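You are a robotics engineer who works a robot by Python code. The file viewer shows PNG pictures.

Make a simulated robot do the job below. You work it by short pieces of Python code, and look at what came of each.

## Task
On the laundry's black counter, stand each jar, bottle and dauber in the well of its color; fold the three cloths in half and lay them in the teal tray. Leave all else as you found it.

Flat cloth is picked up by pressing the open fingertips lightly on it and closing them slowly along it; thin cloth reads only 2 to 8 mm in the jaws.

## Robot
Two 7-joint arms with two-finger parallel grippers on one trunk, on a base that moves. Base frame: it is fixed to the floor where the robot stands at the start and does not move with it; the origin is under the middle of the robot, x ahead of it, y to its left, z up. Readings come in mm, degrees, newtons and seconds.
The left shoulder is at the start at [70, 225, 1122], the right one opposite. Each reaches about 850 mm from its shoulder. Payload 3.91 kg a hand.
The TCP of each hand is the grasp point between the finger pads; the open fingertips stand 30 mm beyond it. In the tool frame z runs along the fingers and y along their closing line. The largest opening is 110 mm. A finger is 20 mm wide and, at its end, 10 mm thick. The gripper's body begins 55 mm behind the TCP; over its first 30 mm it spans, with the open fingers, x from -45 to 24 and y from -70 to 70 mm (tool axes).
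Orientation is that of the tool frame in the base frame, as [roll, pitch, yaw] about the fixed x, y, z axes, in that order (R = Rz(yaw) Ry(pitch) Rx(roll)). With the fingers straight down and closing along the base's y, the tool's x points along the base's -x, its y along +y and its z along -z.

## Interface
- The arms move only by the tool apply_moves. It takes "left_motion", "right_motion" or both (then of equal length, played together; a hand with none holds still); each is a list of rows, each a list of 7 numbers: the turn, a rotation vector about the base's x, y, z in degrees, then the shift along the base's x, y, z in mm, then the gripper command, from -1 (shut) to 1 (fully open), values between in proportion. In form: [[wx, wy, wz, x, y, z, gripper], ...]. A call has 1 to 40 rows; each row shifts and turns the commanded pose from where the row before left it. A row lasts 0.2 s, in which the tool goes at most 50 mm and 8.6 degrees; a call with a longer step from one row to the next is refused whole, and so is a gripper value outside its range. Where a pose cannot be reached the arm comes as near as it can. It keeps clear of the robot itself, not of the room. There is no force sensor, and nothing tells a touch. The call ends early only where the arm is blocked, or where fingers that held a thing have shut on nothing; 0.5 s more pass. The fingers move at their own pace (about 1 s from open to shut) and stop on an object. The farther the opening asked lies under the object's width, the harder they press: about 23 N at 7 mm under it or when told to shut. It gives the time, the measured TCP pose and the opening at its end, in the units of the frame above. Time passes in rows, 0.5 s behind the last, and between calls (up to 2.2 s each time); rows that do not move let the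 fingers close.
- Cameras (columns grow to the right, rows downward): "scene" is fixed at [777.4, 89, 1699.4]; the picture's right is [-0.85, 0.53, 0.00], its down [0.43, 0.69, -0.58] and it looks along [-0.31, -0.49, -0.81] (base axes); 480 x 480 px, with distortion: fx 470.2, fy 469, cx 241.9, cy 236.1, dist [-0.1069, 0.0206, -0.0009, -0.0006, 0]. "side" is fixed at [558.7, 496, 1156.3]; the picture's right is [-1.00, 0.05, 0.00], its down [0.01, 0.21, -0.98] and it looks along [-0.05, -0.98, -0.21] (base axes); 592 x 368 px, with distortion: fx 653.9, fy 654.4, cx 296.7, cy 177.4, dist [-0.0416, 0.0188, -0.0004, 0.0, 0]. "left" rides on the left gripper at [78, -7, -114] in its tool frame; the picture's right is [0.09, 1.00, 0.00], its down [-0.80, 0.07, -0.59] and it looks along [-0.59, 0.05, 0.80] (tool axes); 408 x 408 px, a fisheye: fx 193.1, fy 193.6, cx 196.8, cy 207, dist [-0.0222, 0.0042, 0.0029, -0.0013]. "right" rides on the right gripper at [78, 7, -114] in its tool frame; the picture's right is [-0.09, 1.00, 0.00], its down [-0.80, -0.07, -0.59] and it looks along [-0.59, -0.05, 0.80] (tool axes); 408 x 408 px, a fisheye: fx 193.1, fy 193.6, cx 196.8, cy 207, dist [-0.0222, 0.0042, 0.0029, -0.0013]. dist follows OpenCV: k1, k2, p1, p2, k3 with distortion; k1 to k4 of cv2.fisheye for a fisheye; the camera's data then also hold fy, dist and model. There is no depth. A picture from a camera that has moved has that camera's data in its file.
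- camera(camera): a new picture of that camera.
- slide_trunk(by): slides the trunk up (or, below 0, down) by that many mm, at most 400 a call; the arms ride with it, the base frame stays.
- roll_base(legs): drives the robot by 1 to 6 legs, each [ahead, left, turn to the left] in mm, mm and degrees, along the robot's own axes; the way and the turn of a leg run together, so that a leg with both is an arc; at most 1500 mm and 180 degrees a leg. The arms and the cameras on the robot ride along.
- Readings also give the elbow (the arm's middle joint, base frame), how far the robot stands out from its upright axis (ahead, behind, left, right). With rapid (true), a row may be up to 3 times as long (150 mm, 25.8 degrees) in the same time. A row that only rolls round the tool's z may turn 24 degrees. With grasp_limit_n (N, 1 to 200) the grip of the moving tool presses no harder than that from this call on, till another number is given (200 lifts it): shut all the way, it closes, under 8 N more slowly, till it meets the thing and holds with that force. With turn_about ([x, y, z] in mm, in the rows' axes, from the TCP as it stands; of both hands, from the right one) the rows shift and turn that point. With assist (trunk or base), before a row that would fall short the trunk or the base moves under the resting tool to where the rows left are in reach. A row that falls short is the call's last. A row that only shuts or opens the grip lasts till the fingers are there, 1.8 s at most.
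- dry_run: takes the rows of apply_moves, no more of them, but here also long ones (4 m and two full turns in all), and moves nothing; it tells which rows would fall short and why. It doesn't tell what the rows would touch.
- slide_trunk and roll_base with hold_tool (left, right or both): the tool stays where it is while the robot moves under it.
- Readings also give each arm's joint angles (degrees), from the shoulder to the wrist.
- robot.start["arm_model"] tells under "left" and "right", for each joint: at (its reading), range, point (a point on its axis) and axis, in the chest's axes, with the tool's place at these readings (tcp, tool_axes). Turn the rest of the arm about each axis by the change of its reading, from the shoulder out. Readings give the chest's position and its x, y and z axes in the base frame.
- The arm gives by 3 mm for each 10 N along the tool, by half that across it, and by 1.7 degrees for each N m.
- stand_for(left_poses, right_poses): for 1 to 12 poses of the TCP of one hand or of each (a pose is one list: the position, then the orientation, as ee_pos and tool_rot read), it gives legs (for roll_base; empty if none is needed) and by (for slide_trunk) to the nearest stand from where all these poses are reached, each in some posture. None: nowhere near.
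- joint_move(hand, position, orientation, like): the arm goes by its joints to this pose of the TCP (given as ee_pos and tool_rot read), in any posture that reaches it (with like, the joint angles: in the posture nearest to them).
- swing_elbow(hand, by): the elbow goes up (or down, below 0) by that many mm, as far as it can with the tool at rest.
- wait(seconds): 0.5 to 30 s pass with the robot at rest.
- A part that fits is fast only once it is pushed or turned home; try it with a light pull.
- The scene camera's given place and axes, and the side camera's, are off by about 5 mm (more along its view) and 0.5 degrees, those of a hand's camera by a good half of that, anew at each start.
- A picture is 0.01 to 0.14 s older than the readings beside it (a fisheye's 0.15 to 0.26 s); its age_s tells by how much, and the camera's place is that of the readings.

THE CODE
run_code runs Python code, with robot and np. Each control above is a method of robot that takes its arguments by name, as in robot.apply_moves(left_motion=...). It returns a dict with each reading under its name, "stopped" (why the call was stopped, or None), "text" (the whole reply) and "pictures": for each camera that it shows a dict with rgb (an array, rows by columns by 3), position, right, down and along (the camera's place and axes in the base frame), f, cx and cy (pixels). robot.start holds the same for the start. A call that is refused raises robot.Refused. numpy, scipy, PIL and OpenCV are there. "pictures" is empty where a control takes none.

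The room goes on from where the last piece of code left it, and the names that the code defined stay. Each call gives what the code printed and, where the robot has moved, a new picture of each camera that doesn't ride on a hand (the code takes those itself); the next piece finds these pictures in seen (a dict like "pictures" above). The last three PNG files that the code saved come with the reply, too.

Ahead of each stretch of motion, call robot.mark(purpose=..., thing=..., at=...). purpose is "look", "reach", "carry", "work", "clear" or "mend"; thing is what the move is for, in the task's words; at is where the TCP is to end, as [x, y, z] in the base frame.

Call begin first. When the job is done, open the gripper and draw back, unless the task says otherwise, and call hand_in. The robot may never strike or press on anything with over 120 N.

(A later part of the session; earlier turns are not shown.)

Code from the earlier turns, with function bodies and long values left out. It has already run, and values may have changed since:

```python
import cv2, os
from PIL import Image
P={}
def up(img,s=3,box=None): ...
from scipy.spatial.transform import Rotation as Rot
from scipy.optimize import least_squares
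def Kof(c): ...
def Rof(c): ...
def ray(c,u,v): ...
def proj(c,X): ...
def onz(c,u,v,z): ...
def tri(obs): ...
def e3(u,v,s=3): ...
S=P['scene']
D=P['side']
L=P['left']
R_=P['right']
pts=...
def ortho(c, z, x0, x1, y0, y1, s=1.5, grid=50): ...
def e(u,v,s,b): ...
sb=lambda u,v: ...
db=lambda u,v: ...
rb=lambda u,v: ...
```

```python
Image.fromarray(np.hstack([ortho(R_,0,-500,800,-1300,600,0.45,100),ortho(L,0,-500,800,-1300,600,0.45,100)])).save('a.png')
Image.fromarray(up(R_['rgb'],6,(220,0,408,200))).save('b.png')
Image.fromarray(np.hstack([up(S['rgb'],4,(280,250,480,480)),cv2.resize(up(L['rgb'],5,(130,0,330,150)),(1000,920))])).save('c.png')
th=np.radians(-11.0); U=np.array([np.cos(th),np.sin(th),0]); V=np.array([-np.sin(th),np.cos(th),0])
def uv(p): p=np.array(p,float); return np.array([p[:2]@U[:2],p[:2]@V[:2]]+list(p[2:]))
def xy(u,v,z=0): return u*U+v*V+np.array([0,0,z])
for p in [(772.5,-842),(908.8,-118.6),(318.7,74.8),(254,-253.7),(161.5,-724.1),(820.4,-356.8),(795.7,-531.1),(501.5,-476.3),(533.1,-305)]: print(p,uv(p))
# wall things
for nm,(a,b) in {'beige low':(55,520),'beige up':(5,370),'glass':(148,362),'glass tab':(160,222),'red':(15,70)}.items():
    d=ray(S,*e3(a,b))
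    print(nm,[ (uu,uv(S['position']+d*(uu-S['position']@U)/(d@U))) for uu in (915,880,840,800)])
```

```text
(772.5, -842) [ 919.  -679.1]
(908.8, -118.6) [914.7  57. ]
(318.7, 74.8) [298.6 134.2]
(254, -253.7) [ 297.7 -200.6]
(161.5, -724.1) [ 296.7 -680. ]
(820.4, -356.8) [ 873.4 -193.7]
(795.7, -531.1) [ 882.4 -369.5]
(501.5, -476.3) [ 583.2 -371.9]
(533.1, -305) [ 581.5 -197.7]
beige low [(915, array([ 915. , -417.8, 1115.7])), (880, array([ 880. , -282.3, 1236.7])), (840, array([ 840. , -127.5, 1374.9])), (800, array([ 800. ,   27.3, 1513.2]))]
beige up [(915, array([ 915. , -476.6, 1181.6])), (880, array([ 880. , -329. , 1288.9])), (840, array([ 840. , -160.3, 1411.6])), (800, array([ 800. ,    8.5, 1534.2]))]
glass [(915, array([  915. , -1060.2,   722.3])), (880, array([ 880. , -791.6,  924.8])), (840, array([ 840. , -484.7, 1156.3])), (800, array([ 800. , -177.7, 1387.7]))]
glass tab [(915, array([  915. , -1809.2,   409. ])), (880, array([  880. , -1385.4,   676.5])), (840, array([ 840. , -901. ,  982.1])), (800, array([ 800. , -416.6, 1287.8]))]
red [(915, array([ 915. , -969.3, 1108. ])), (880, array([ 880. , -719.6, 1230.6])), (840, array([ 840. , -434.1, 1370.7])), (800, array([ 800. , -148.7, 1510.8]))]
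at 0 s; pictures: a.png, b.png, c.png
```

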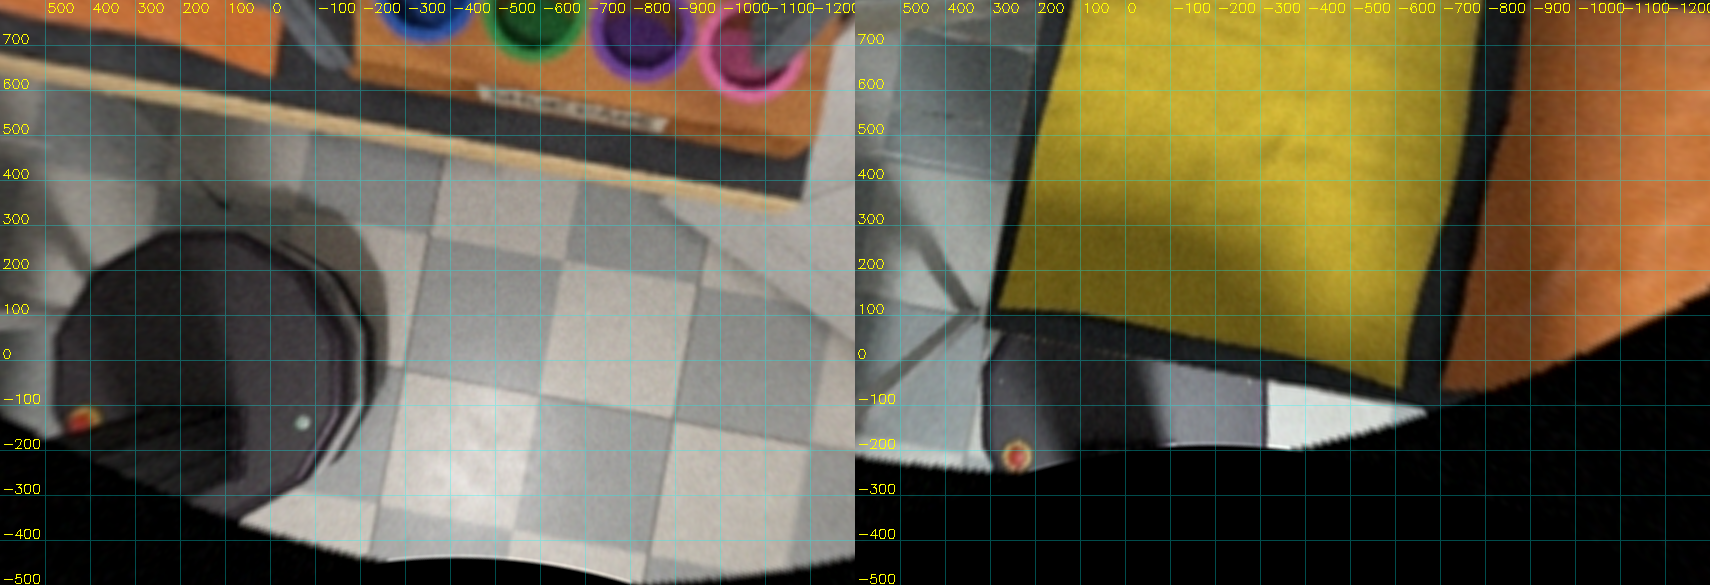

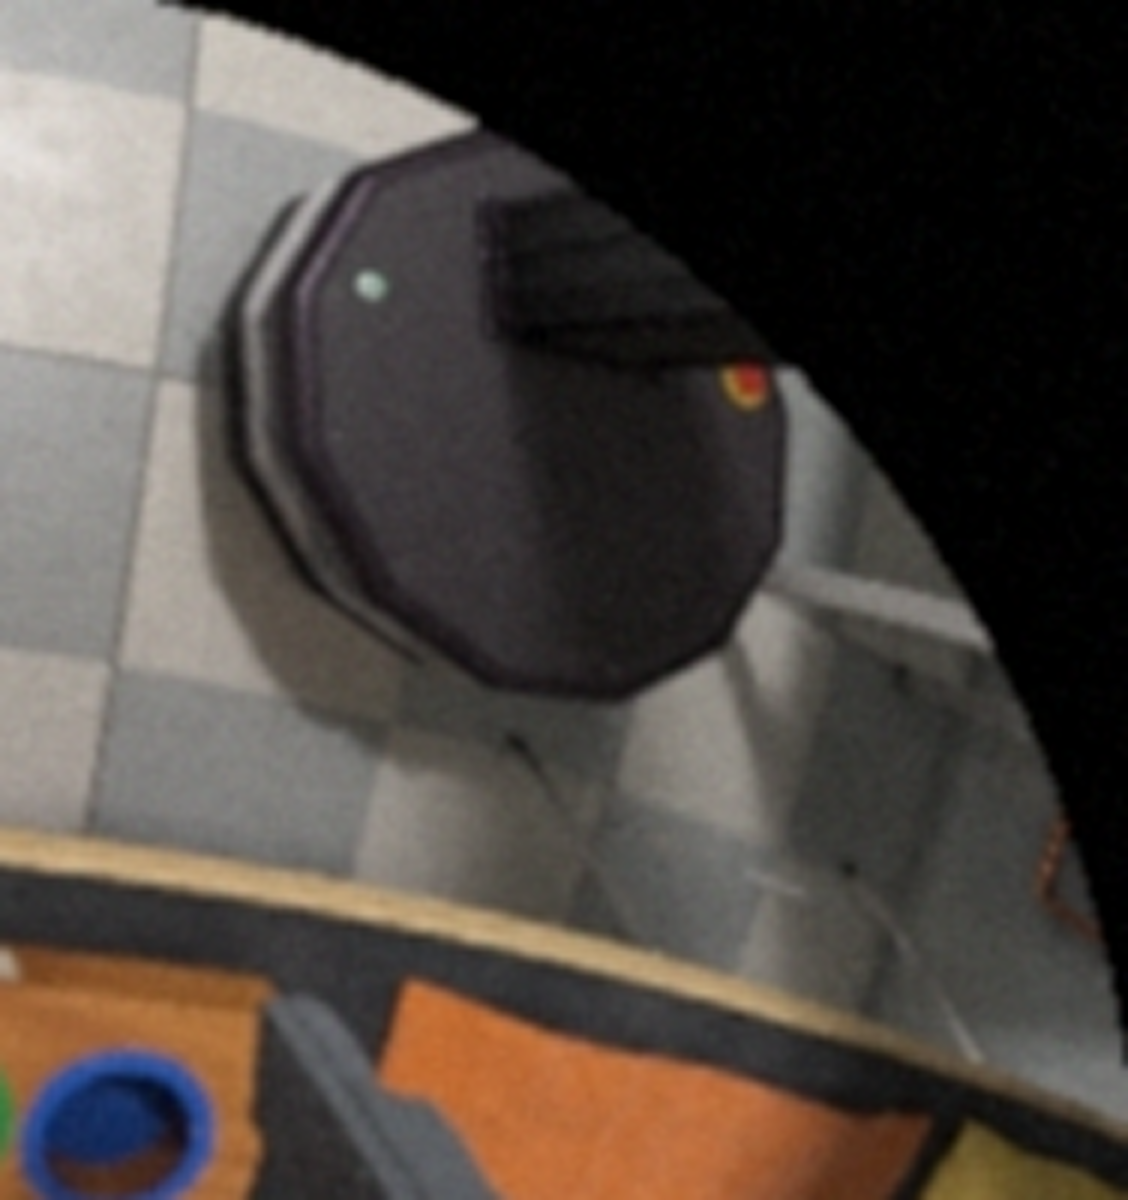

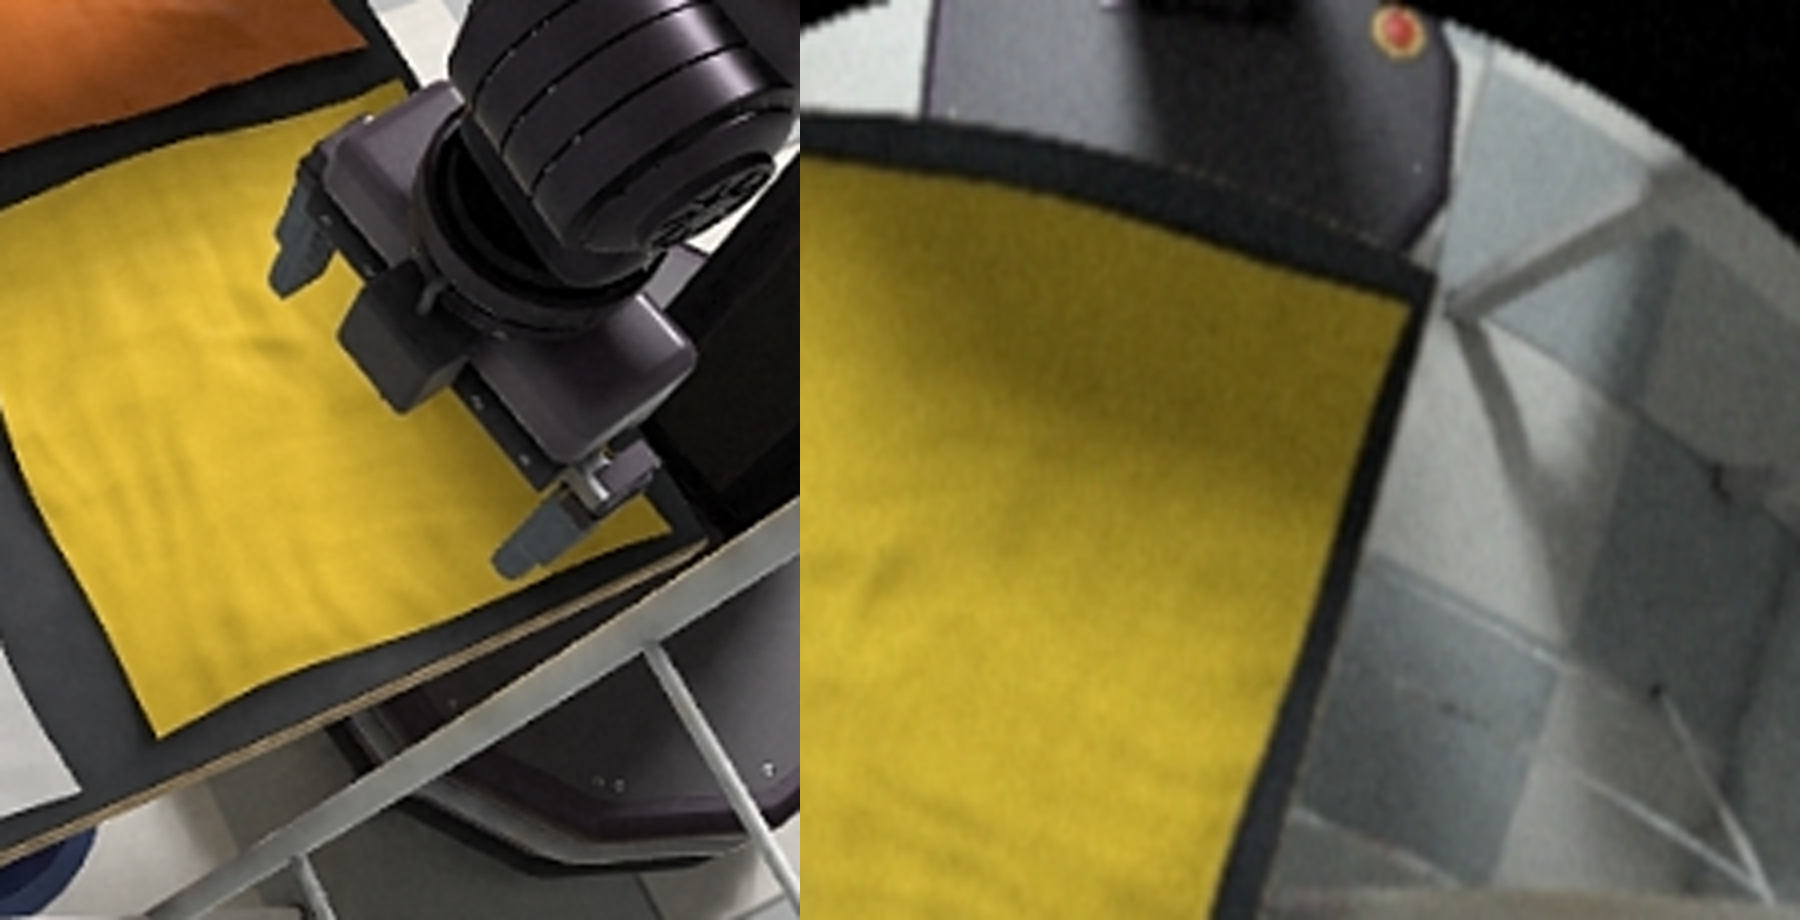

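```python
X,r=tri([(S,*e3(1328,1237)),(D,*e3(1280,595))]); print('rung',X,uv(X),r)
def onv(c,u_,v_,vv):
    d=ray(c,u_,v_); return uv(c['position']+d*(vv-c['position']@V)/(d@V))
vv=uv(X)[1]
for p in [(1085,1100),(1290,595),(1550,0),(390,1100),(160,560),(0,130)]: print(p,onv(D,*e3(*p),vv))
for p in [(1440,1160),(1000,1440),(1065,1395)]: print(p,onv(S,*e3(*p),vv))
for p in [(816,345),(450,298),(437,460)]: print('L',p,onv(L,*e3(*p,2),vv))
AM=robot.start['arm_model']
def fk(h,q):
    m=AM[h]; T=np.eye(4); pts=[]
    for i in range(7):
        p=np.array(m['point'][i]); a=np.array(m['axis'][i]); a=a/np.linalg.norm(a)
        pts.append(T[:3,:3]@p+T[:3,3])
        Rm=Rot.from_rotvec(a*np.radians(q[i]-m['at'][i])).as_matrix()
        Ti=np.eye(4);Ti[:3,:3]=Rm;Ti[:3,3]=p-Rm@p; T=T@Ti
    return T[:3,:3]@np.array(m['tcp'])+T[:3,3], T[:3,:3]@np.array(m['tool_axes']).T, np.array(pts)
for h in ['left','right']:
    q=np.array(AM[h]['at']); 
    for q4 in [2,10,20,30,60,90,120,144]:
        q[3]=q4; p,Rm,pt=fk(h,q); print(h,q4,np.linalg.norm(pt[5]-pt[1]).round(0),end='; ')
    print()
Rt=lambda yaw: Rot.from_euler('xyz',[180,0,180+yaw],degrees=True)
r=robot.stand_for(right_poses=[[622,-697,935,180,0,169],[230,-682,960,180,0,169],[257,-537,990,180,0,169],[605,-598,1010,180,0,169]]); print(r)
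r=robot.dry_run(right_motion=[[0,0,0,230,30,0,1]]); print(r['text'])
```

```text
rung [ 457.5   93.5 1056.7] [ 431.2  179.1 1056.7] [array([ 0.8, -0.5]), array([-1.9,  0.8])]
(1085, 1100) [469.  179.1 936.7]
(1290, 595) [ 427.9  179.1 1057.4]
(1550, 0) [ 382.   179.1 1180.2]
(390, 1100) [637.4 179.1 923.5]
(160, 560) [ 686.1  179.1 1056.7]
(0, 130) [ 717.2  179.1 1155. ]
(1440, 1160) [ 417.6  179.1 1149.6]
(1000, 1440) [533.3 179.1 694.1]
(1065, 1395) [517.6 179.1 834.7]
L (816, 345) [ 387.3  179.1 1163. ]
L (450, 298) [549.7 179.1 712. ]
L (437, 460) [664.5 179.1 917.3]
left 2 651.0; left 10 651.0; left 20 647.0; left 30 639.0; left 60 584.0; left 90 490.0; left 120 364.0; left 144 246.0; 
right 2 646.0; right 10 646.0; right 20 642.0; right 30 634.0; right 60 579.0; right 90 486.0; right 120 361.0; right 144 245.0; 
{'stopped': None, 'text': 'legs: [[150.0, -150.0, 0.0], [0.0, 0.0, 15.0]]\nby: 200.0', 'legs': [[150.0, -150.0, 0.0], [0.0, 0.0, 15.0]], 'by': 200.0, 'pictures': {}}
every row is in reach
at 0 s; pictures: scene, side
```

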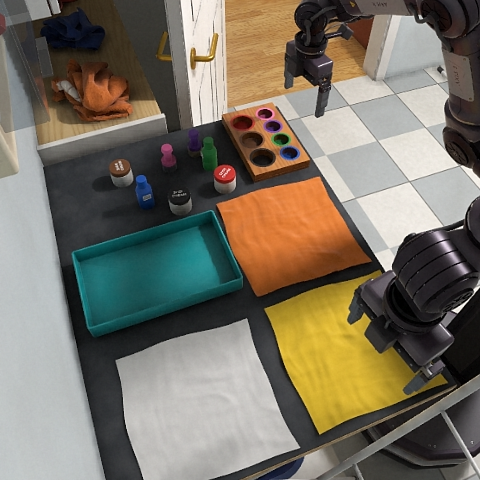

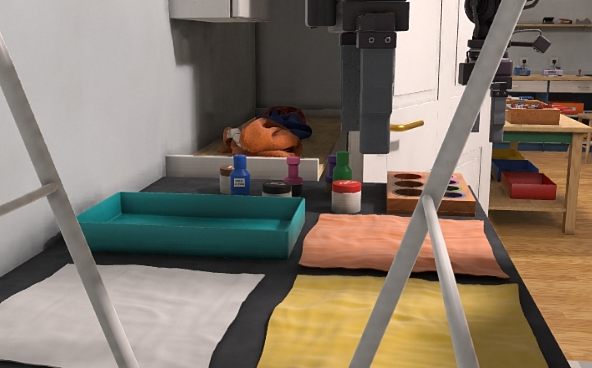

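```python
state={k:robot.start[k] for k in robot.start if k!='pictures'}
def upd(r):
    for k in r:
        if k not in('pictures',): state[k]=r[k]
    return r
def cur(h): return np.array(state[h+'_ee_pos'],float), Rot.from_euler('xyz',state[h+'_tool_rot'],degrees=True)
TH=-11.0
def ori(yawrel,tilt_u=0,tilt_v=0):
    # yawrel: direction of the hand camera from the counter's 'ahead'; tilt_u/v: the wrist leans toward +u/+v
    return Rot.from_rotvec(np.radians(tilt_u)*V-np.radians(tilt_v)*U)*Rot.from_euler('xyz',[180,0,yawrel+TH],degrees=True)
def emu(p,R,st):
    bu,bv,hh,dz=st; b=xy(bu,bv); 
    bx,by,bh=state['robot x, y, heading']; dz0=state['chest position'][2]-1121.6
    Q=Rot.from_euler('z',bh-(hh+TH),degrees=True)
    return Q.apply(p-b)+np.array([bx,by,dz0-dz]),Q*R
def longrows(h,poses,g=1):
    p,R=cur(h); rows=[]
    for q,Q in poses:
        rows.append(list(np.degrees((Q*R.inv()).as_rotvec()))+list(q-p)+[g]); p,R=q,Q
    return rows
# deliberate clash
pl=[(np.array([450,0,950.]),ori(270))]; pr=[(np.array([450,-400,950.]),ori(270)),(np.array([450,-40,950.]),ori(270))]
r=robot.dry_run(left_motion=longrows('left',pl+pl),right_motion=longrows('right',pr)); print(r['text'], r.keys())
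def test_tray(st,tl=(0,0),tr=(0,0),yl=180,yr=180,uf=815,un=635):
    Lp=[(xy(560,-60,1070),ori(270)),(xy(700,-100,1070),ori(225)),(xy(uf,-205,1050),ori(yl,*tl)),(xy(uf,-335,920),ori(yl,*tl))]
    Rp=[(xy(560,-240,1070),ori(270)),(xy(573,-227,1070),ori(225)),(xy(un,-205,1050),ori(yr,*tr)),(xy(un,-335,920),ori(yr,*tr))]
    r=robot.dry_run(left_motion=longrows('left',[emu(*p,st) for p in Lp]),right_motion=longrows('right',[emu(*p,st) for p in Rp]))
    print(st,tl,tr,r['text'])
test_tray((200,-150,-25,100))
test_tray((200,-150,-25,100),(-10,10),(-15,-10))
test_tray((180,-200,-15,100),(-15,10),(-20,-10))
```

```text
right hand would fall short: row 2 (row 2: the arm would meet the robot's body; short by 291.0 mm and 0.0 degrees; the last pose is in reach with the trunk moved by 100.0 mm; with assist the robot looks for a place from which the rows are in reach) dict_keys(['stopped', 'text', 'right hand would fall short', 'pictures'])
(200, -150, -25, 100) (0, 0) (0, 0) left hand would fall short: row 1, 3, 4 (row 1: joint 4, 5 at its end (1 is at the shoulder); short by 17.0 mm and 5.0 degrees; another posture of the arm reaches the last pose; with assist the robot looks for a place from which the rows are in reach)
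right hand would fall short: row 1, 2, 3, 4 (row 1: the arm would meet the robot's body; short by 535.0 mm and 90.0 degrees; the last pose is in reach with the trunk moved by 100.0 mm; with assist the robot looks for a place from which the rows are in reach)
(200, -150, -25, 100) (-10, 10) (-15, -10) left hand would fall short: row 1, 3, 4 (row 1: joint 4, 5 at its end (1 is at the shoulder); short by 17.0 mm and 5.0 degrees; another posture of the arm reaches the last pose; with assist the robot looks for a place from which the rows are in reach)
right hand would fall short: row 1, 2, 3, 4 (row 1: the arm would meet the robot's body; short by 535.0 mm and 90.0 degrees; the last pose is in reach with the trunk moved by 50.0 mm; with assist the robot looks for a place from which the rows are in reach)
(180, -200, -15, 100) (-15, 10) (-20, -10) left hand would fall short: row 3, 4 (row 3: joint 3, 7 at its end (1 is at the shoulder); short by 40.0 mm and 13.0 degrees; another posture of the arm reaches the last pose; with assist the robot looks for a place from which the rows are in reach)
right hand would fall short: row 1, 2, 3, 4 (row 1: the arm would meet the robot's body; short by 528.0 mm and 82.0 degrees; the last pose is in reach with the trunk moved by 50.0 mm; with assist the robot looks for a place from which the rows are in reach)
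at 0 s; pictures: scene, side
```

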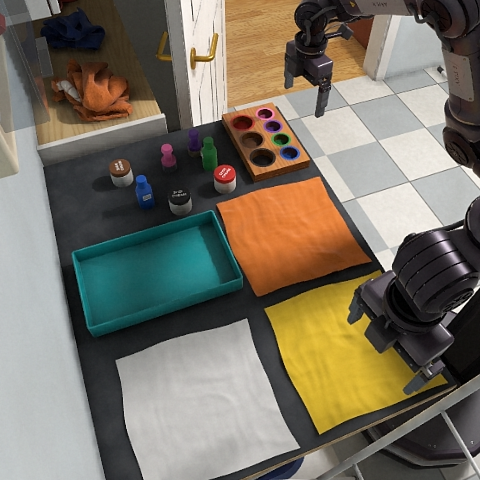

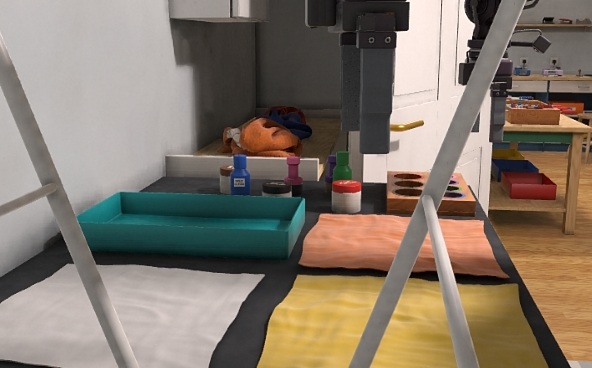

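```python
from scipy.spatial.transform import Slerp
def subdiv(h,poses,n):
    p,R=cur(h); out=[]
    for (q,Q),k in zip(poses,n):
        rv=(Q*R.inv()).as_rotvec()
        for i in range(1,k+1): out.append((p+(q-p)*i/k,Rot.from_rotvec(rv*i/k)*R))
        p,R=q,Q
    return out
def dr(Lp=None,Rp=None,n=None):
    kw={}
    if Lp: kw['left_motion']=longrows('left',subdiv('left',Lp,n))
    if Rp: kw['right_motion']=longrows('right',subdiv('right',Rp,n))
    return robot.dry_run(**kw)['text']
A=np.array
# 1: right alone to the place where the left stands now
print(1,dr(None,[(A([450,-400,1050.]),ori(270)),(A([485,-40,1107.]),ori(270))],[4,18]))
# 2: left moves away first, right goes to its former place
print(2,dr([(A([450,350,1050.]),ori(270))]*2,[(A([450,-400,1050.]),ori(270)),(A([485,-40,1107.]),ori(270))],[4,18]))
# 3: both go to the same place far from where the left is now
print(3,dr([(A([450,0,800.]),ori(270))]*2,[(A([450,-400,800.]),ori(270)),(A([450,-40,800.]),ori(270))],[4,18]))
print(4,dr([(A([450,0,950.]),ori(270))]*2,[(A([450,-400,950.]),ori(270)),(A([450,-40,950.]),ori(270))],[4,18]))
```

```text
1 right hand would fall short: row 10, 11, 12, 13, 14, 15, 16, 17, 18, 19, 20, 21, 22 (row 10: the arm would meet the robot's body; short by 19.0 mm and 0.0 degrees; no clear posture reaches the last pose from here; it does with the base 71.0 mm ahead and 71.0 to the left; it does with the tool turned by [25.0, 17.0, 0.0] degrees about the base axes; with assist the robot looks for a place from which the rows are in reach)
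2 left hand would fall short: row 4, 5, 6, 7, 8, 9, 10, 11, 12, 13, 14, 15, 16, 17, 18, 19, 20, 21, 22 (row 4: joint 3, 5 at its end (1 is at the shoulder); short by 9.0 mm and 2.0 degrees; another posture of the arm reaches the last pose; with assist the robot looks for a place from which the rows are in reach)
right hand would fall short: row 10, 11, 12, 13, 14, 15, 16, 17, 18, 19, 20, 21, 22 (row 10: the arm would meet the robot's body; short by 19.0 mm and 0.0 degrees; no clear posture reaches the last pose from here; it does with the base 71.0 mm ahead and 71.0 to the left; it does with the tool turned by [25.0, 17.0, 0.0] degrees about the base axes; with assist the robot looks for a place from which the rows are in reach)
3 right hand would fall short: row 9, 10, 11, 12, 13, 14, 15, 16, 17, 18, 19, 20, 21, 22 (row 9: the arm would meet the robot's body; short by 6.0 mm and 0.0 degrees; the last pose is in reach with the trunk moved by 50.0 mm; with assist the robot looks for a place from which the rows are in reach)
4 right hand would fall short: row 9, 10, 11, 12, 13, 14, 15, 16, 17, 18, 19, 20, 21, 22 (row 9: the arm would meet the robot's body; short by 23.0 mm and 0.0 degrees; the last pose is in reach with the trunk moved by 100.0 mm; with assist the robot looks for a place from which the rows are in reach)
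at 0 s; pictures: scene, side
```

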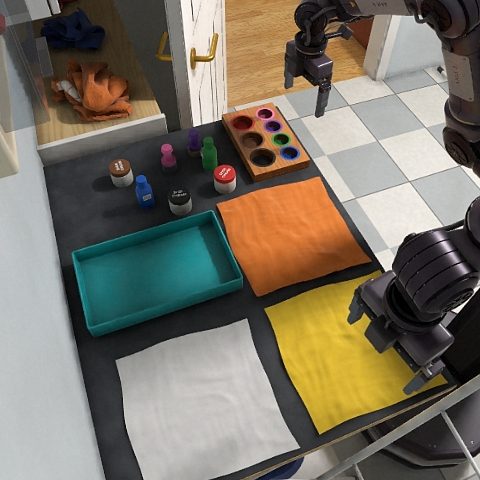

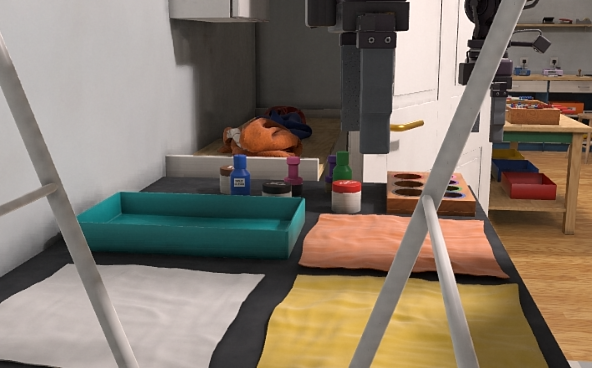

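```python
import re
def sh(t): return re.sub(r'; with assist.*','',re.sub(r'(\d+), (?:\d+, )+(\d+) \(',r'\1..\2 (',t))
for z in (700,800,950,1050):
  for x in (350,450,600):
    for yaw in (270,):
        print(z,x,yaw,sh(dr(None,[(A([x,-400,z]),ori(yaw)),(A([x,-40,z]),ori(yaw))],[6,18]))[:150])
for yaw in (200,230,300,350):
    print(yaw,sh(dr(None,[(A([450,-400,800]),ori(yaw)),(A([450,-40,800]),ori(yaw))],[6,18]))[:150])
```

```text
700 350 270 right hand would fall short: row 11..24 (row 11: the arm would meet the robot's body; short by 9.0 mm and 0.0 degrees; another posture of the arm reac
700 450 270 right hand would fall short: row 12..24 (row 12: the arm would meet the robot's body; short by 5.0 mm and 0.0 degrees; another posture of the arm reac
700 600 270 right hand would fall short: row 18..24 (row 18: the arm would meet the robot's body; short by 6.0 mm and 0.0 degrees; another posture of the arm reac
800 350 270 right hand would fall short: row 11..24 (row 11: the arm would meet the robot's body; short by 19.0 mm and 0.0 degrees; another posture of the arm rea
800 450 270 right hand would fall short: row 11..24 (row 11: the arm would meet the robot's body; short by 6.0 mm and 0.0 degrees; the last pose is in reach with 
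800 600 270 right hand would fall short: row 16..24 (row 16: the arm would meet the robot's body; short by 6.0 mm and 0.0 degrees; another posture of the arm reac
950 350 270 right hand would fall short: row 10..24 (row 10: the arm would meet the robot's body; short by 5.0 mm and 0.0 degrees; another posture of the arm reac
950 450 270 right hand would fall short: row 10..24 (row 10: the arm would meet the robot's body; short by 4.0 mm and 0.0 degrees; the last pose is in reach with 
950 600 270 right hand would fall short: row 15..24 (row 15: the arm would meet the robot's body; short by 6.0 mm and 0.0 degrees; the last pose is in reach with 
1050 350 270 right hand would fall short: row 7..24 (row 7: the arm would meet the robot's body; short by 20.0 mm and 0.0 degrees; the last pose is in reach with t
1050 450 270 right hand would fall short: row 11..24 (row 11: the arm would meet the robot's body; short by 6.0 mm and 0.0 degrees; the last pose is in reach with 
1050 600 270 right hand would fall short: row 18..24 (row 18: the arm would meet the robot's body; short by 20.0 mm and 0.0 degrees; the last pose is in reach with
200 right hand would fall short: row 10..24 (row 10: joint 3, 7 at its end (1 is at the shoulder); short by 17.0 mm and 0.0 degrees; another posture of th
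230 right hand would fall short: row 11..24 (row 11: the arm would meet the robot's body; short by 8.0 mm and 0.0 degrees; the last pose is in reach with 
300 right hand would fall short: row 11..24 (row 11: the arm would meet the robot's body; short by 20.0 mm and 0.0 degrees; the last pose is in reach with
350 right hand would fall short: row 11..24 (row 11: the arm would meet the robot's body; short by 10.0 mm and 0.0 degrees; the last pose is in reach with
at 0 s; pictures: scene, side
```

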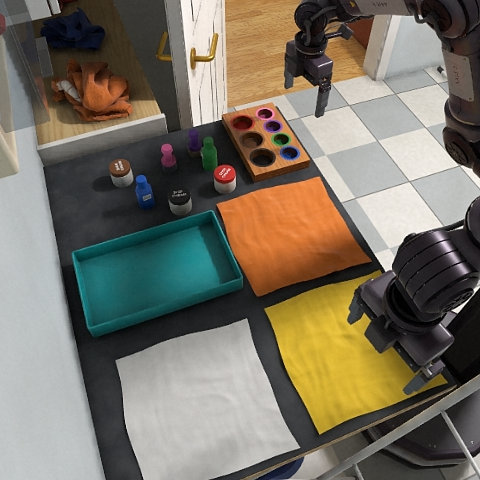

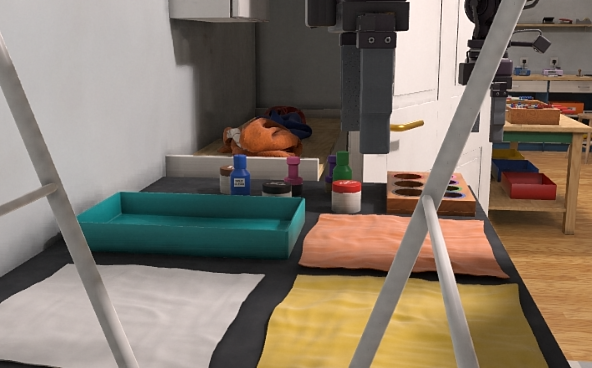

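```python
RNG=np.array(AM['left']['range'])
def fkj(h,q):
    m=AM[h]; Rm=np.eye(3); t=np.zeros(3); pts=[];axs=[]
    for i in range(7):
        p=np.array(m['point'][i]); a=np.array(m['axis'][i]); a=a/np.linalg.norm(a)
        pts.append(Rm@p+t); axs.append(Rm@a)
        Ri=cv2.Rodrigues(a*np.radians(q[i]-m['at'][i]))[0]
        t=Rm@(p-Ri@p)+t; Rm=Rm@Ri
    return Rm@np.array(m['tcp'])+t, Rm@np.array(m['tool_axes']).T, np.array(pts), np.array(axs)
def swivel(h,pts):
    s,el,w=pts[1],pts[3],pts[5]; n=(w-s)/np.linalg.norm(w-s)
    upv=np.array([0,0,1.])-n[2]*n; upv/=np.linalg.norm(upv); out=np.cross(upv,n)*(1 if h=='left' else -1)
    d=el-s; return np.degrees(np.arctan2(d@out,d@upv))
def tochest(p,R,st):
    bu,bv,hh,dz=st; Q=Rot.from_euler('z',-(hh+TH),degrees=True)
    return Q.apply(p-xy(bu,bv))-np.array([3,-2,1121.6+dz]),(Q*R).as_matrix()
def toworld(pts,st):
    bu,bv,hh,dz=st; Q=Rot.from_euler('z',(hh+TH),degrees=True)
    return Q.apply(pts+np.array([3,-2,1121.6+dz]))+xy(bu,bv)
def ik(h,p,R,st,sw,q0=None):
    pc,Rc=tochest(p,R,st); sg=1 if h=='left' else -1
    def res(q):
        a,b,pts,_=fkj(h,q)
        return np.r_[a-pc,cv2.Rodrigues(b@Rc.T)[0].ravel()*200,(swivel(h,pts)-sw)*1.0]
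    best=None
    seeds=[q0] if q0 is not None else []
    seeds+=[[100,50,-sg*60,70,0,50,q7] for q7 in (0,120,-120)]
    for s in seeds:
        o=least_squares(res,np.array(s,float),method='lm',max_nfev=400)
        q=(o.x+180)%360-180; err=np.linalg.norm(o.fun); mar=np.min(np.minimum(q-RNG[:,0],RNG[:,1]-q))
        sc=(err<1)*1000+mar-err
        if best is None or sc>best[0]: best=(sc,q,err,mar)
        if err<1 and mar>0: break
    _,q,err,mar=best
    return q,err,mar,toworld(fkj(h,q)[2],st)
for h in ('left','right'): print(h,swivel(h,fkj(h,AM[h]['at'])[2]))
def show(h,nm,p,R,st,sws=(0,20,40,60,80)):
    print(h,nm)
    for sw in sws:
        q,err,mar,pts=ik(h,p,R,st,sw); print('   sw',sw,q.round(0),'err %.0f mar %.0f'%(err,mar),'elbow',uv(pts[3]).round(0))
st=(110,-80,10,130)
for nm,p in {'brown':(744,-565,938),'bluewell':(355,-478,1030),'pinkwell':(356,-625,965),'red':(525,-461,938)}.items():
    show('right',nm,xy(*p),ori(270),st)
```

```text
left 7.856545426802429
right -22.097317876193657
right brown
   sw 0 [112.  36. 167.  54.  -0.  54.  62.] err 0 mar -20 elbow [ 476. -425. 1325.]
   sw 20 [  97.   45. -141.   34.  -65.   40.    6.] err 1 mar 6 elbow [ 471. -451. 1266.]
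   sw 40 [ 77.  44. -23.   3. -77. -57. -44.] err 0 mar 1 elbow [ 470. -449. 1220.]
   sw 60 [-107.  136.  164.    7.  -78.  -62.  -43.] err 0 mar -41 elbow [ 465. -455. 1209.]
   sw 80 [-110.  136.  172.   10.  -77.  -68.  -44.] err 0 mar -44 elbow [ 461. -458. 1198.]
right bluewell
   sw 0 [175.  10. 116. 147.  -0.  23.  36.] err 0 mar -5 elbow [ 261. -350. 1544.]
   sw 20 [ 170.   52.  121.  138.  165. -171. -149.] err 0 mar -81 elbow [ 299. -524. 1421.]
   sw 40 [-147.   30.  120.  146.  -47.   20.   27.] err 0 mar -81 elbow [ 119. -476. 1467.]
   sw 60 [-124.   41.  116.  144.  -70.   16.   24.] err 0 mar -58 elbow [  83. -525. 1381.]
   sw 80 [ 82. 132. -75. 143. -92.  11.  22.] err 0 mar -8 elbow [  79. -554. 1282.]
right pinkwell
   sw 0 [170.  37. 106. 118.  -0.  24.  22.] err 0 mar -0 elbow [ 294. -474. 1477.]
   sw 20 [-166.   42.  104.  118.  -25.   22.   11.] err 0 mar -100 elbow [ 210. -509. 1457.]
   sw 40 [-141.   47.   99.  116.  -48.   16.    2.] err 0 mar -75 elbow [ 141. -538. 1403.]
   sw 60 [-114.   49.   92.  113.  -69.    8.   -6.] err 0 mar -48 elbow [  96. -554. 1327.]
   sw 80 [-87.  49.  85. 110. -88.  -3. -11.] err 0 mar -21 elbow [  79. -556. 1242.]
right red
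   sw 0 [145.  25. 149. 119.  -0.  19.  61.] err 0 mar -2 elbow [ 406. -395. 1462.]
   sw 20 [155.  42. 156. 118. -24.  17.  50.] err 0 mar -9 elbow [ 360. -473. 1443.]
   sw 40 [-15. 120. -18. 117. -46.  12.  41.] err 0 mar 27 elbow [ 319. -537. 1390.]
   sw 60 [ -0. 103. -20. 114. -67.   4.  33.] err 0 mar 17 elbow [ 287. -575. 1314.]
   sw 80 [ 137.   96. -143.  112.  -85.   -6.   28.] err 0 mar -1 elbow [ 269. -585. 1229.]
at 0 s; pictures: none, as the robot has not moved
```

```python
def wrap(q): return (np.array(q)+180)%360-180
def margin(q): return np.min(np.minimum(q-RNG[:,0],RNG[:,1]-q))
def other(q): q=np.array(q,float); q2=q.copy(); q2[0]+=180; q2[1]=180-q[1]; q2[2]+=180; return wrap(q2)
def ik1(h,pc,Rc,sw,q0):
    def res(q):
        a,b,pts,_=fkj(h,q)
        return np.r_[a-pc,cv2.Rodrigues(b@Rc.T)[0].ravel()*200,wrap(swivel(h,pts)-sw)*1.0]
    o=least_squares(res,np.array(q0,float),method='lm',max_nfev=300)
    return wrap(o.x),np.linalg.norm(o.fun)
def scan(h,p,R,st,sws=(-40,-20,0,20,30,40,50,60,70)):
    pc,Rc=tochest(p,R,st); sg=1 if h=='left' else -1; out=[]
    for sw in sws:
        best=None
        for q7 in (0,120,-120):
            q,err=ik1(h,pc,Rc,sw,[-10,120,sg*15,90,sg*sw,30,q7])
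            if err<1 and q[3]>0 and abs(q[4])<100: best=q;break
        if best is None: out.append((sw,None,None,None)); continue
        a,b=(q,other(q)) if abs(q[1])<90 else (other(q),q)
        out.append((sw,a,b,toworld(fkj(h,q)[2],st)))
    return out
def show(h,nm,p,R,st,**k):
    print(h,nm)
    for sw,a,b,pts in scan(h,p,R,st,**k):
        if a is None: continue
        if max(margin(a),margin(b))>0: print('   sw',sw,'B1',a[:3].round(0),'m%.0f'%margin(a),'B2',b[:3].round(0),'m%.0f'%margin(b),a[3:].round(0),'elbow',uv(pts[3]).round(0))
st=(110,-80,10,130)
CP={'brown':(744,-565,938),'blue':(708,-472,975),'bluewell hi':(355,-478,1030),'pinkwell':(356,-625,965),'red':(525,-461,938)}
for nm,p in CP.items(): show('right',nm,xy(*p),ori(270),st)
st=(130,-40,0,100)
print('----')
for nm,p in CP.items(): show('right',nm,xy(*p),ori(270),st)
```

```text
right brown
   sw -40 B1 [79. 30. 38.] m1 B2 [-101.  150. -142.] m-35 [  3.  77. -57. 168.] elbow [ 493. -406. 1220.]
   sw 40 B1 [ 77.  44. -23.] m1 B2 [-103.  136.  157.] m-37 [  3. -77. -57. -44.] elbow [ 470. -449. 1220.]
   sw 50 B1 [ 75.  44. -20.] m3 B2 [-105.  136.  160.] m-39 [  5. -77. -60. -43.] elbow [ 468. -452. 1215.]
   sw 60 B1 [ 73.  44. -16.] m5 B2 [-107.  136.  164.] m-41 [  7. -78. -62. -43.] elbow [ 465. -455. 1209.]
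   sw 70 B1 [ 72.  44. -12.] m6 B2 [-108.  136.  168.] m-42 [  8. -78. -65. -44.] elbow [ 463. -456. 1203.]
right blue
   sw -40 B1 [109.   5. 123.] m22 B2 [-71. 175. -57.] m-28 [ 72.  62.  28. 112.] elbow [ 506. -282. 1338.]
   sw -20 B1 [121.  13. 142.] m5 B2 [-59. 167. -38.] m-20 [78. 35. 40. 94.] elbow [ 485. -321. 1387.]
   sw 20 B1 [ 130.   39. -177.] m-30 B2 [-50. 141.   3.] m6 [ 78. -35.  40.  45.] elbow [ 440. -440. 1387.]
   sw 30 B1 [ 126.   46. -164.] m-17 B2 [-54. 134.  16.] m12 [ 75. -50.  35.  35.] elbow [ 434. -465. 1364.]
   sw 40 B1 [ 121.   52. -150.] m-3 B2 [-59. 128.  30.] m7 [ 72. -62.  28.  27.] elbow [ 430. -484. 1338.]
   sw 50 B1 [ 113.   56. -133.] m12 B2 [-67. 124.  47.] m-1 [ 68. -72.  21.  21.] elbow [ 427. -497. 1311.]
   sw 60 B1 [ 103.   59. -115.] m4 B2 [-77. 121.  65.] m-11 [ 65. -80.  12.  16.] elbow [ 426. -504. 1283.]
right bluewell hi
   sw 70 B1 [-112.   45.  111.] m-46 B2 [ 68. 135. -69.] m0 [144. -81.  13.  23.] elbow [  77. -543. 1332.]
right pinkwell
   sw -40 B1 [127.  29. 102.] m28 B2 [-53. 151. -78.] m-4 [116.  48.  16.  43.] elbow [ 447. -411. 1403.]
   sw -20 B1 [148.  32. 105.] m22 B2 [-32. 148. -75.] m-1 [118.  25.  22.  33.] elbow [ 378. -440. 1457.]
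   sw 0 B1 [170.  37. 106.] m-0 B2 [-10. 143. -74.] m4 [118.  -0.  24.  22.] elbow [ 294. -474. 1477.]
   sw 20 B1 [-166.   42.  104.] m-100 B2 [ 14. 138. -76.] m9 [118. -25.  22.  11.] elbow [ 210. -509. 1457.]
   sw 30 B1 [-154.   45.  102.] m-88 B2 [ 26. 135. -78.] m12 [117. -37.  19.   6.] elbow [ 173. -525. 1434.]
   sw 40 B1 [-141.   47.   99.] m-75 B2 [ 39. 133. -81.] m14 [116. -48.  16.   2.] elbow [ 141. -538. 1403.]
   sw 50 B1 [-127.   48.   96.] m-61 B2 [ 53. 132. -84.] m15 [115. -59.  12.  -2.] elbow [ 115. -547. 1367.]
   sw 60 B1 [-114.   49.   92.] m-48 B2 [ 66. 131. -88.] m15 [113. -69.   8.  -6.] elbow [  96. -554. 1327.]
   sw 70 B1 [-100.   49.   88.] m-34 B2 [ 80. 131. -92.] m5 [112. -79.   3.  -9.] elbow [  84. -557. 1285.]
right red
   sw -40 B1 [119.  -2. 127.] m20 B2 [ -61. -178.  -53.] m-155 [117.  46.  12.  81.] elbow [ 482. -245. 1390.]
   sw -20 B1 [133.  10. 139.] m8 B2 [-47. 170. -41.] m-23 [118.  24.  17.  71.] elbow [ 449. -314. 1443.]
   sw 20 B1 [155.  42. 156.] m-9 B2 [-25. 138. -24.] m9 [118. -24.  17.  50.] elbow [ 360. -473. 1443.]
   sw 30 B1 [160.  51. 159.] m-12 B2 [-20. 129. -21.] m18 [118. -35.  15.  45.] elbow [ 338. -508. 1420.]
   sw 40 B1 [165.  60. 162.] m-15 B2 [-15. 120. -18.] m27 [117. -46.  12.  41.] elbow [ 319. -537. 1390.]
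   sw 50 B1 [171.  68. 163.] m-16 B2 [ -9. 112. -17.] m27 [116. -57.   8.  36.] elbow [ 301. -560. 1354.]
   sw 60 B1 [180.  77. 160.] m-13 B2 [ -0. 103. -20.] m17 [114. -67.   4.  33.] elbow [ 287. -575. 1314.]
   sw 70 B1 [-151.   85.  138.] m-85 B2 [ 29.  95. -42.] m8 [113. -76.  -1.  30.] elbow [ 276. -584. 1272.]
----
right brown
   sw 60 B1 [79. 34. -4.] m1 B2 [-101.  146.  176.] m-35 [  3. -58. -78. -66.] elbow [ 447. -433. 1194.]
   sw 70 B1 [77. 34. -2.] m3 B2 [-103.  146.  178.] m-37 [  5. -59. -80. -65.] elbow [ 446. -434. 1188.]
right blue
   sw -40 B1 [107.   1. 122.] m14 B2 [-73. 179. -58.] m-32 [ 60.  70.  30. 118.] elbow [ 489. -285. 1302.]
   sw -20 B1 [119.   7. 144.] m3 B2 [-61. 173. -36.] m-26 [70. 42. 45. 98.] elbow [ 467. -312. 1352.]
   sw 30 B1 [ 119.   37. -153.] m-6 B2 [-61. 143.  27.] m4 [ 65. -58.  39.  26.] elbow [ 422. -438. 1328.]
   sw 40 B1 [ 113.   41. -137.] m10 B2 [-67. 139.  43.] m-1 [ 60. -70.  30.  17.] elbow [ 421. -452. 1302.]
   sw 50 B1 [ 106.   44. -122.] m5 B2 [-74. 136.  58.] m-8 [ 56. -79.  21.  11.] elbow [ 421. -461. 1277.]
right bluewell hi
   sw -40 B1 [138. -11. 105.] m4 B2 [ -42. -169.  -75.] m-146 [140.  49.  27.  48.] elbow [ 401. -226. 1443.]
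   sw -20 B1 [158.  -4. 117.] m3 B2 [ -22. -176.  -63.] m-153 [141.  25.  30.  42.] elbow [ 320. -260. 1498.]
   sw 40 B1 [-153.   34.  135.] m-87 B2 [ 27. 146. -45.] m1 [140. -50.  27.  25.] elbow [ 101. -444. 1443.]
   sw 50 B1 [-144.   42.  134.] m-78 B2 [ 36. 138. -46.] m5 [139. -61.  25.  22.] elbow [  83. -474. 1404.]
   sw 60 B1 [-133.   49.  131.] m-67 B2 [ 47. 131. -49.] m6 [138. -73.  22.  20.] elbow [  73. -500. 1361.]
   sw 70 B1 [-121.   55.  126.] m-55 B2 [ 59. 125. -54.] m0 [137. -84.  19.  19.] elbow [  70. -520. 1314.]
right pinkwell
   sw -40 B1 [126.  20. 106.] m33 B2 [-54. 160. -74.] m-13 [110.  51.  22.  47.] elbow [ 425. -384. 1381.]
   sw -20 B1 [145.  25. 113.] m25 B2 [-35. 155. -67.] m-8 [113.  27.  29.  36.] elbow [ 358. -408. 1435.]
   sw 0 B1 [164.  33. 118.] m6 B2 [-16. 147. -62.] m-0 [114.  -0.  31.  23.] elbow [ 276. -440. 1454.]
   sw 20 B1 [-176.   42.  121.] m-110 B2 [  4. 138. -59.] m9 [113. -27.  29.  11.] elbow [ 196. -478. 1435.]
   sw 30 B1 [-166.   47.  120.] m-100 B2 [ 14. 133. -60.] m14 [112. -40.  26.   5.] elbow [ 162. -496. 1411.]
   sw 40 B1 [-154.   52.  119.] m-88 B2 [ 26. 128. -61.] m19 [110. -52.  22.   0.] elbow [ 133. -511. 1381.]
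   sw 50 B1 [-141.   56.  115.] m-75 B2 [ 39. 124. -65.] m21 [109. -63.  18.  -4.] elbow [ 110. -524. 1346.]
   sw 60 B1 [-126.   60.  109.] m-60 B2 [ 54. 120. -71.] m11 [107. -73.  13.  -8.] elbow [  94. -533. 1307.]
   sw 70 B1 [-109.   62.  101.] m-43 B2 [ 71. 118. -79.] m2 [106. -82.   7. -11.] elbow [  85. -539. 1266.]
right red
   sw -40 B1 [122.  -9. 128.] m14 B2 [ -58. -171.  -52.] m-148 [112.  49.  18.  81.] elbow [ 460. -232. 1370.]
   sw -20 B1 [135.   3. 143.] m4 B2 [-45. 177. -37.] m-30 [114.  26.  24.  71.] elbow [ 421. -294. 1424.]
   sw 20 B1 [152.  37. 166.] m-19 B2 [-28. 143. -14.] m4 [114. -26.  24.  47.] elbow [ 329. -447. 1424.]
   sw 30 B1 [154.  46. 172.] m-25 B2 [-26. 134.  -8.] m13 [113. -38.  21.  42.] elbow [ 309. -481. 1400.]
   sw 40 B1 [154.  55. 178.] m-31 B2 [-26. 125.  -2.] m22 [112. -49.  18.  37.] elbow [ 292. -510. 1370.]
   sw 50 B1 [ 153.   64. -174.] m-27 B2 [-27. 116.   6.] m24 [111. -60.  14.  32.] elbow [ 278. -533. 1335.]
   sw 60 B1 [ 148.   72. -163.] m-16 B2 [-32. 108.  17.] m14 [110. -70.   9.  29.] elbow [ 268. -549. 1295.]
   sw 70 B1 [ 130.   80. -138.] m5 B2 [-50. 100.  42.] m5 [108. -79.   4.  26.] elbow [ 261. -558. 1254.]
at 0 s; pictures: none, as the robot has not moved
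```

```python
def bfk(h,Q):
    m=AM[h]; N=len(Q); Rm=np.tile(np.eye(3),(N,1,1)); t=np.zeros((N,3)); pts=[];axs=[]
    for i in range(7):
        p=np.array(m['point'][i]); a=np.array(m['axis'][i]); a=a/np.linalg.norm(a)
        pts.append(Rm@p+t); axs.append(Rm@a)
        K=np.array([[0,-a[2],a[1]],[a[2],0,-a[0]],[-a[1],a[0],0]]); th=np.radians(Q[:,i]-m['at'][i])[:,None,None]
        Ri=np.eye(3)+np.sin(th)*K+(1-np.cos(th))*(K@K)
        t=np.einsum('nij,nj->ni',Rm,p-Ri@p)+t; Rm=Rm@Ri
    return Rm@np.array(m['tcp'])+t, Rm@np.array(m['tool_axes']).T, np.stack(pts,1), np.stack(axs,1)
def bik(h,pc,Rc,Q,it=60,mar=0):
    Q=Q.copy(); lo=RNG[:,0]+mar; hi=RNG[:,1]-mar
    for k in range(it):
        p,Rm,pts,axs=bfk(h,Q)
        e=np.c_[pc-p,Rot.from_matrix(Rc@Rm.transpose(0,2,1)).as_rotvec()*250]
        J=np.concatenate([np.cross(axs,p[:,None]-pts),axs*250],2).transpose(0,2,1)
        for _ in range(2):
            dq=np.einsum('nji,nj->ni',J,np.linalg.solve(J@J.transpose(0,2,1)+np.eye(6)*30,e[...,None])[...,0])
            blk=((Q<=lo+1e-6)&(dq<0))|((Q>=hi-1e-6)&(dq>0))
            J=J*(~blk)[:,None,:]
        dq=np.degrees(dq); s=np.maximum(1,np.abs(dq).max(1)/20)[:,None]
        Q=np.clip(Q+dq/s,lo,hi)
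    return Q,np.linalg.norm(e,axis=1),pts
rng=np.random.default_rng(0)
def allsol(h,p,R,st,N=300,mar=3):
    pc,Rc=tochest(p,R,st)
    Q,e,pts=bik(h,pc,Rc,rng.uniform(RNG[:,0],RNG[:,1],(N,7)),mar=mar); ok=e<1
    return [(swivel(h,pt),q,toworld(pt,st)) for q,pt in zip(Q[ok],pts[ok])]
def show(h,nm,p,R,st,bin=25):
    s=allsol(h,p,R,st); print(h,nm,len(s)); b={}
    for sw,q,pt in s:
        key=(q[1]>90,q[5]>0,np.sign(q[2]) if abs(q[2])>90 else 0,int((sw+90)%360//bin))
        if key not in b or margin(q)>margin(b[key][1]): b[key]=(sw,q,pt)
    for key in sorted(b):
        sw,q,pt=b[key]; print('   sw %4.0f'%sw,q.round(0),'m%.0f'%margin(q),'elbow',uv(pt[3]).round(0))
st=(150,-130,15,220)
for nm,p in CP.items(): show('right',nm,xy(*p),ori(270),st,bin=40)
```

```text
right brown 150
   sw  -83 [ 71.  15.  90.  48.  81. -17. 134.] m3 elbow [ 560. -351. 1248.]
   sw   65 [ 65.  65. -80.  52. -73.  -0.   1.] m11 elbow [ 471. -551. 1285.]
   sw   71 [ 58.  64. -69.  51. -76.  -5.  -2.] m8 elbow [ 468. -550. 1273.]
   sw  177 [ 30.  24.  49.  56. -65. -99. -63.] m16 elbow [ 451. -425. 1118.]
   sw  -66 [ 79.  16. 106.  52.  74.  -1. 126.] m10 elbow [ 569. -354. 1283.]
   sw   47 [  87.   64. -120.   58.  -61.   16.   13.] m23 elbow [ 483. -546. 1327.]
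   sw   62 [ 68.  66. -87.  53. -72.   3.   3.] m12 elbow [ 472. -551. 1292.]
   sw  -52 [ 86.  18. 119.  56.  65.  12. 117.] m19 elbow [ 573. -363. 1316.]
   sw  -48 [ 89.  19. 123.  58.  61.  15. 114.] m23 elbow [ 573. -367. 1326.]
right blue 212
   sw   68 [ 81.  72. -99.  82. -73.  -0.  25.] m11 elbow [ 453. -571. 1324.]
   sw   73 [ 69.  72. -82.  81. -77.  -4.  23.] m7 elbow [ 449. -572. 1306.]
   sw  180 [  15.   10.   32.   92.    1. -110. -109.] m5 elbow [ 379. -364. 1063.]
   sw -170 [  21.    4.   45.   90.  -36. -112.  -85.] m3 elbow [ 403. -331. 1070.]
   sw  -68 [ 87.  -6. 107.  82.  73.  -0. 118.] m11 elbow [ 562. -241. 1323.]
   sw   57 [ 103.   69. -128.   84.  -65.    7.   30.] m19 elbow [ 463. -563. 1358.]
   sw  -54 [ 96.  -2. 119.  85.  62.   9. 112.] m21 elbow [ 566. -257. 1367.]
   sw  -49 [100.  -0. 123.  86.  58.  12. 109.] m23 elbow [ 567. -266. 1383.]
   sw   24 [-53. 133.   2.  90. -30.  24.  52.] m13 elbow [ 502. -495. 1450.]
   sw   30 [-55. 128.   9.  89. -38.  21.  47.] m11 elbow [ 494. -514. 1435.]
right bluewell hi 0
right pinkwell 182
   sw -180 [  -0.  -11.   90.  122.   -0. -111. -165.] m4 elbow [ 266. -294. 1044.]
   sw  -58 [101.  39. 114. 119.  59.  -6.  42.] m25 elbow [ 541. -466. 1379.]
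   sw  -49 [111.  42. 112. 119.  50.  -3.  38.] m25 elbow [ 524. -483. 1412.]
   sw -179 [   1.  -11.   91.  122.   -3. -111. -163.] m4 elbow [ 273. -292. 1044.]
   sw -169 [  10.   -9.  101.  121.  -24. -112. -154.] m3 elbow [ 317. -288. 1048.]
   sw  -40 [123.  45. 110. 120.  41.   0.  34.] m24 elbow [ 498. -503. 1445.]
   sw   -9 [165.  52.  96. 122.  10.   6.  20.] m5 elbow [ 383. -557. 1507.]
   sw   45 [  64.  137. -111.  120.  -47.   -1.   -6.] m10 elbow [ 151. -590. 1426.]
   sw  -43 [-61. 136. -69. 120.  44.  -1.  35.] m5 elbow [ 508. -496. 1435.]
   sw    1 [  2. 128. -91. 122.  -1.   6.  15.] m19 elbow [ 335. -571. 1511.]
   sw   31 [  45.  132. -107.  121.  -32.    3.    0.] m15 elbow [ 204. -592. 1470.]
   sw  -13 [-20. 129. -82. 122.  14.   5.  22.] m18 elbow [ 399. -551. 1504.]
   sw   -0 [ -1. 128. -90. 122.   0.   6.  15.] m19 elbow [ 342. -569. 1511.]
right red 195
   sw   78 [-54.  74.  30. 118. -73. -20.  29.] m11 elbow [ 304. -623. 1286.]
   sw  180 [ -13.  -12.   41.  123.    0. -106. -118.] m9 elbow [ 214. -297. 1050.]
   sw -170 [  -5.  -18.   53.  122.  -25. -107. -106.] m5 elbow [ 245. -257. 1052.]
   sw  -56 [ 98.  -7. 128. 120.  54. -11.  88.] m16 elbow [ 559. -232. 1371.]
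   sw  -44 [106.   1. 135. 121.  43.  -7.  83.] m12 elbow [ 562. -271. 1413.]
   sw   62 [ 60.  97. -93. 120. -59. -13.  34.] m24 elbow [ 340. -623. 1350.]
   sw   70 [ 109.  101. -137.  119.  -66.  -16.   31.] m10 elbow [ 319. -625. 1315.]
   sw   29 [-32. 119. -22. 122. -29.  -3.  48.] m22 elbow [ 430. -562. 1453.]
   sw   61 [ 53.  97. -87. 120. -58. -12.  35.] m24 elbow [ 342. -622. 1353.]
at 0 s; pictures: none, as the robot has not moved
```

```python
def dremu(h,poses,st,step=130,first=None):
    P_=[emu(p,R,st) for p,R in poses]; p,R=cur(h); n=[]
    for q,Q in P_:
        n.append(max(1,int(np.ceil(max(np.linalg.norm(q-p)/step,(Q*R.inv()).magnitude()/0.45))))); p,R=q,Q
    t=robot.dry_run(**{h+'_motion':longrows(h,subdiv(h,P_,n))})['text']
    return sh(t),np.cumsum(n)
O=ori(270)
path=[(xy(525,-461,1010),O),(xy(525,-461,938),O),(xy(421,-614,1000),O),(xy(744,-565,1040),O),(xy(744,-565,938),O),(xy(744,-565,1030),O),(xy(420,-550,1000),O),(xy(708,-472,1020),O),(xy(355,-478,1040),O),(xy(355,-478,977),O),(xy(355,-527,1030),O),(xy(629,-563,1000),O),(xy(356,-625,965),O)]
for st in [(110,-80,10,0),(110,-80,10,100),(110,-80,10,150),(120,-60,10,0),(120,-60,10,80),(100,-70,20,0),(100,-70,20,80),(130,-70,5,0),(130,-70,5,100),(130,-60,15,0),(130,-60,15,100)]:
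    t,n=dremu('right',path,st); print(st,t[:200])
print(n)
```

```text
(110, -80, 10, 0) every row is in reach
(110, -80, 10, 100) right hand would fall short: row 22 (row 22: joint 4, 5 at its end (1 is at the shoulder); short by 65.0 mm and 0.0 degrees; another posture of the arm reaches the last pose
(110, -80, 10, 150) every row is in reach
(120, -60, 10, 0) every row is in reach
(120, -60, 10, 80) every row is in reach
(100, -70, 20, 0) every row is in reach
(100, -70, 20, 80) every row is in reach
(130, -70, 5, 0) right hand would fall short: row 21, 22 (row 21: the arm would meet the robot's body; short by 118.0 mm and 0.0 degrees; another posture of the arm reaches the last pose
(130, -70, 5, 100) every row is in reach
(130, -60, 15, 0) every row is in reach
(130, -60, 15, 100) every row is in reach
[ 3  4  6  9 10 11 14 17 20 21 22 25 28]
at 0 s; pictures: scene, side
```

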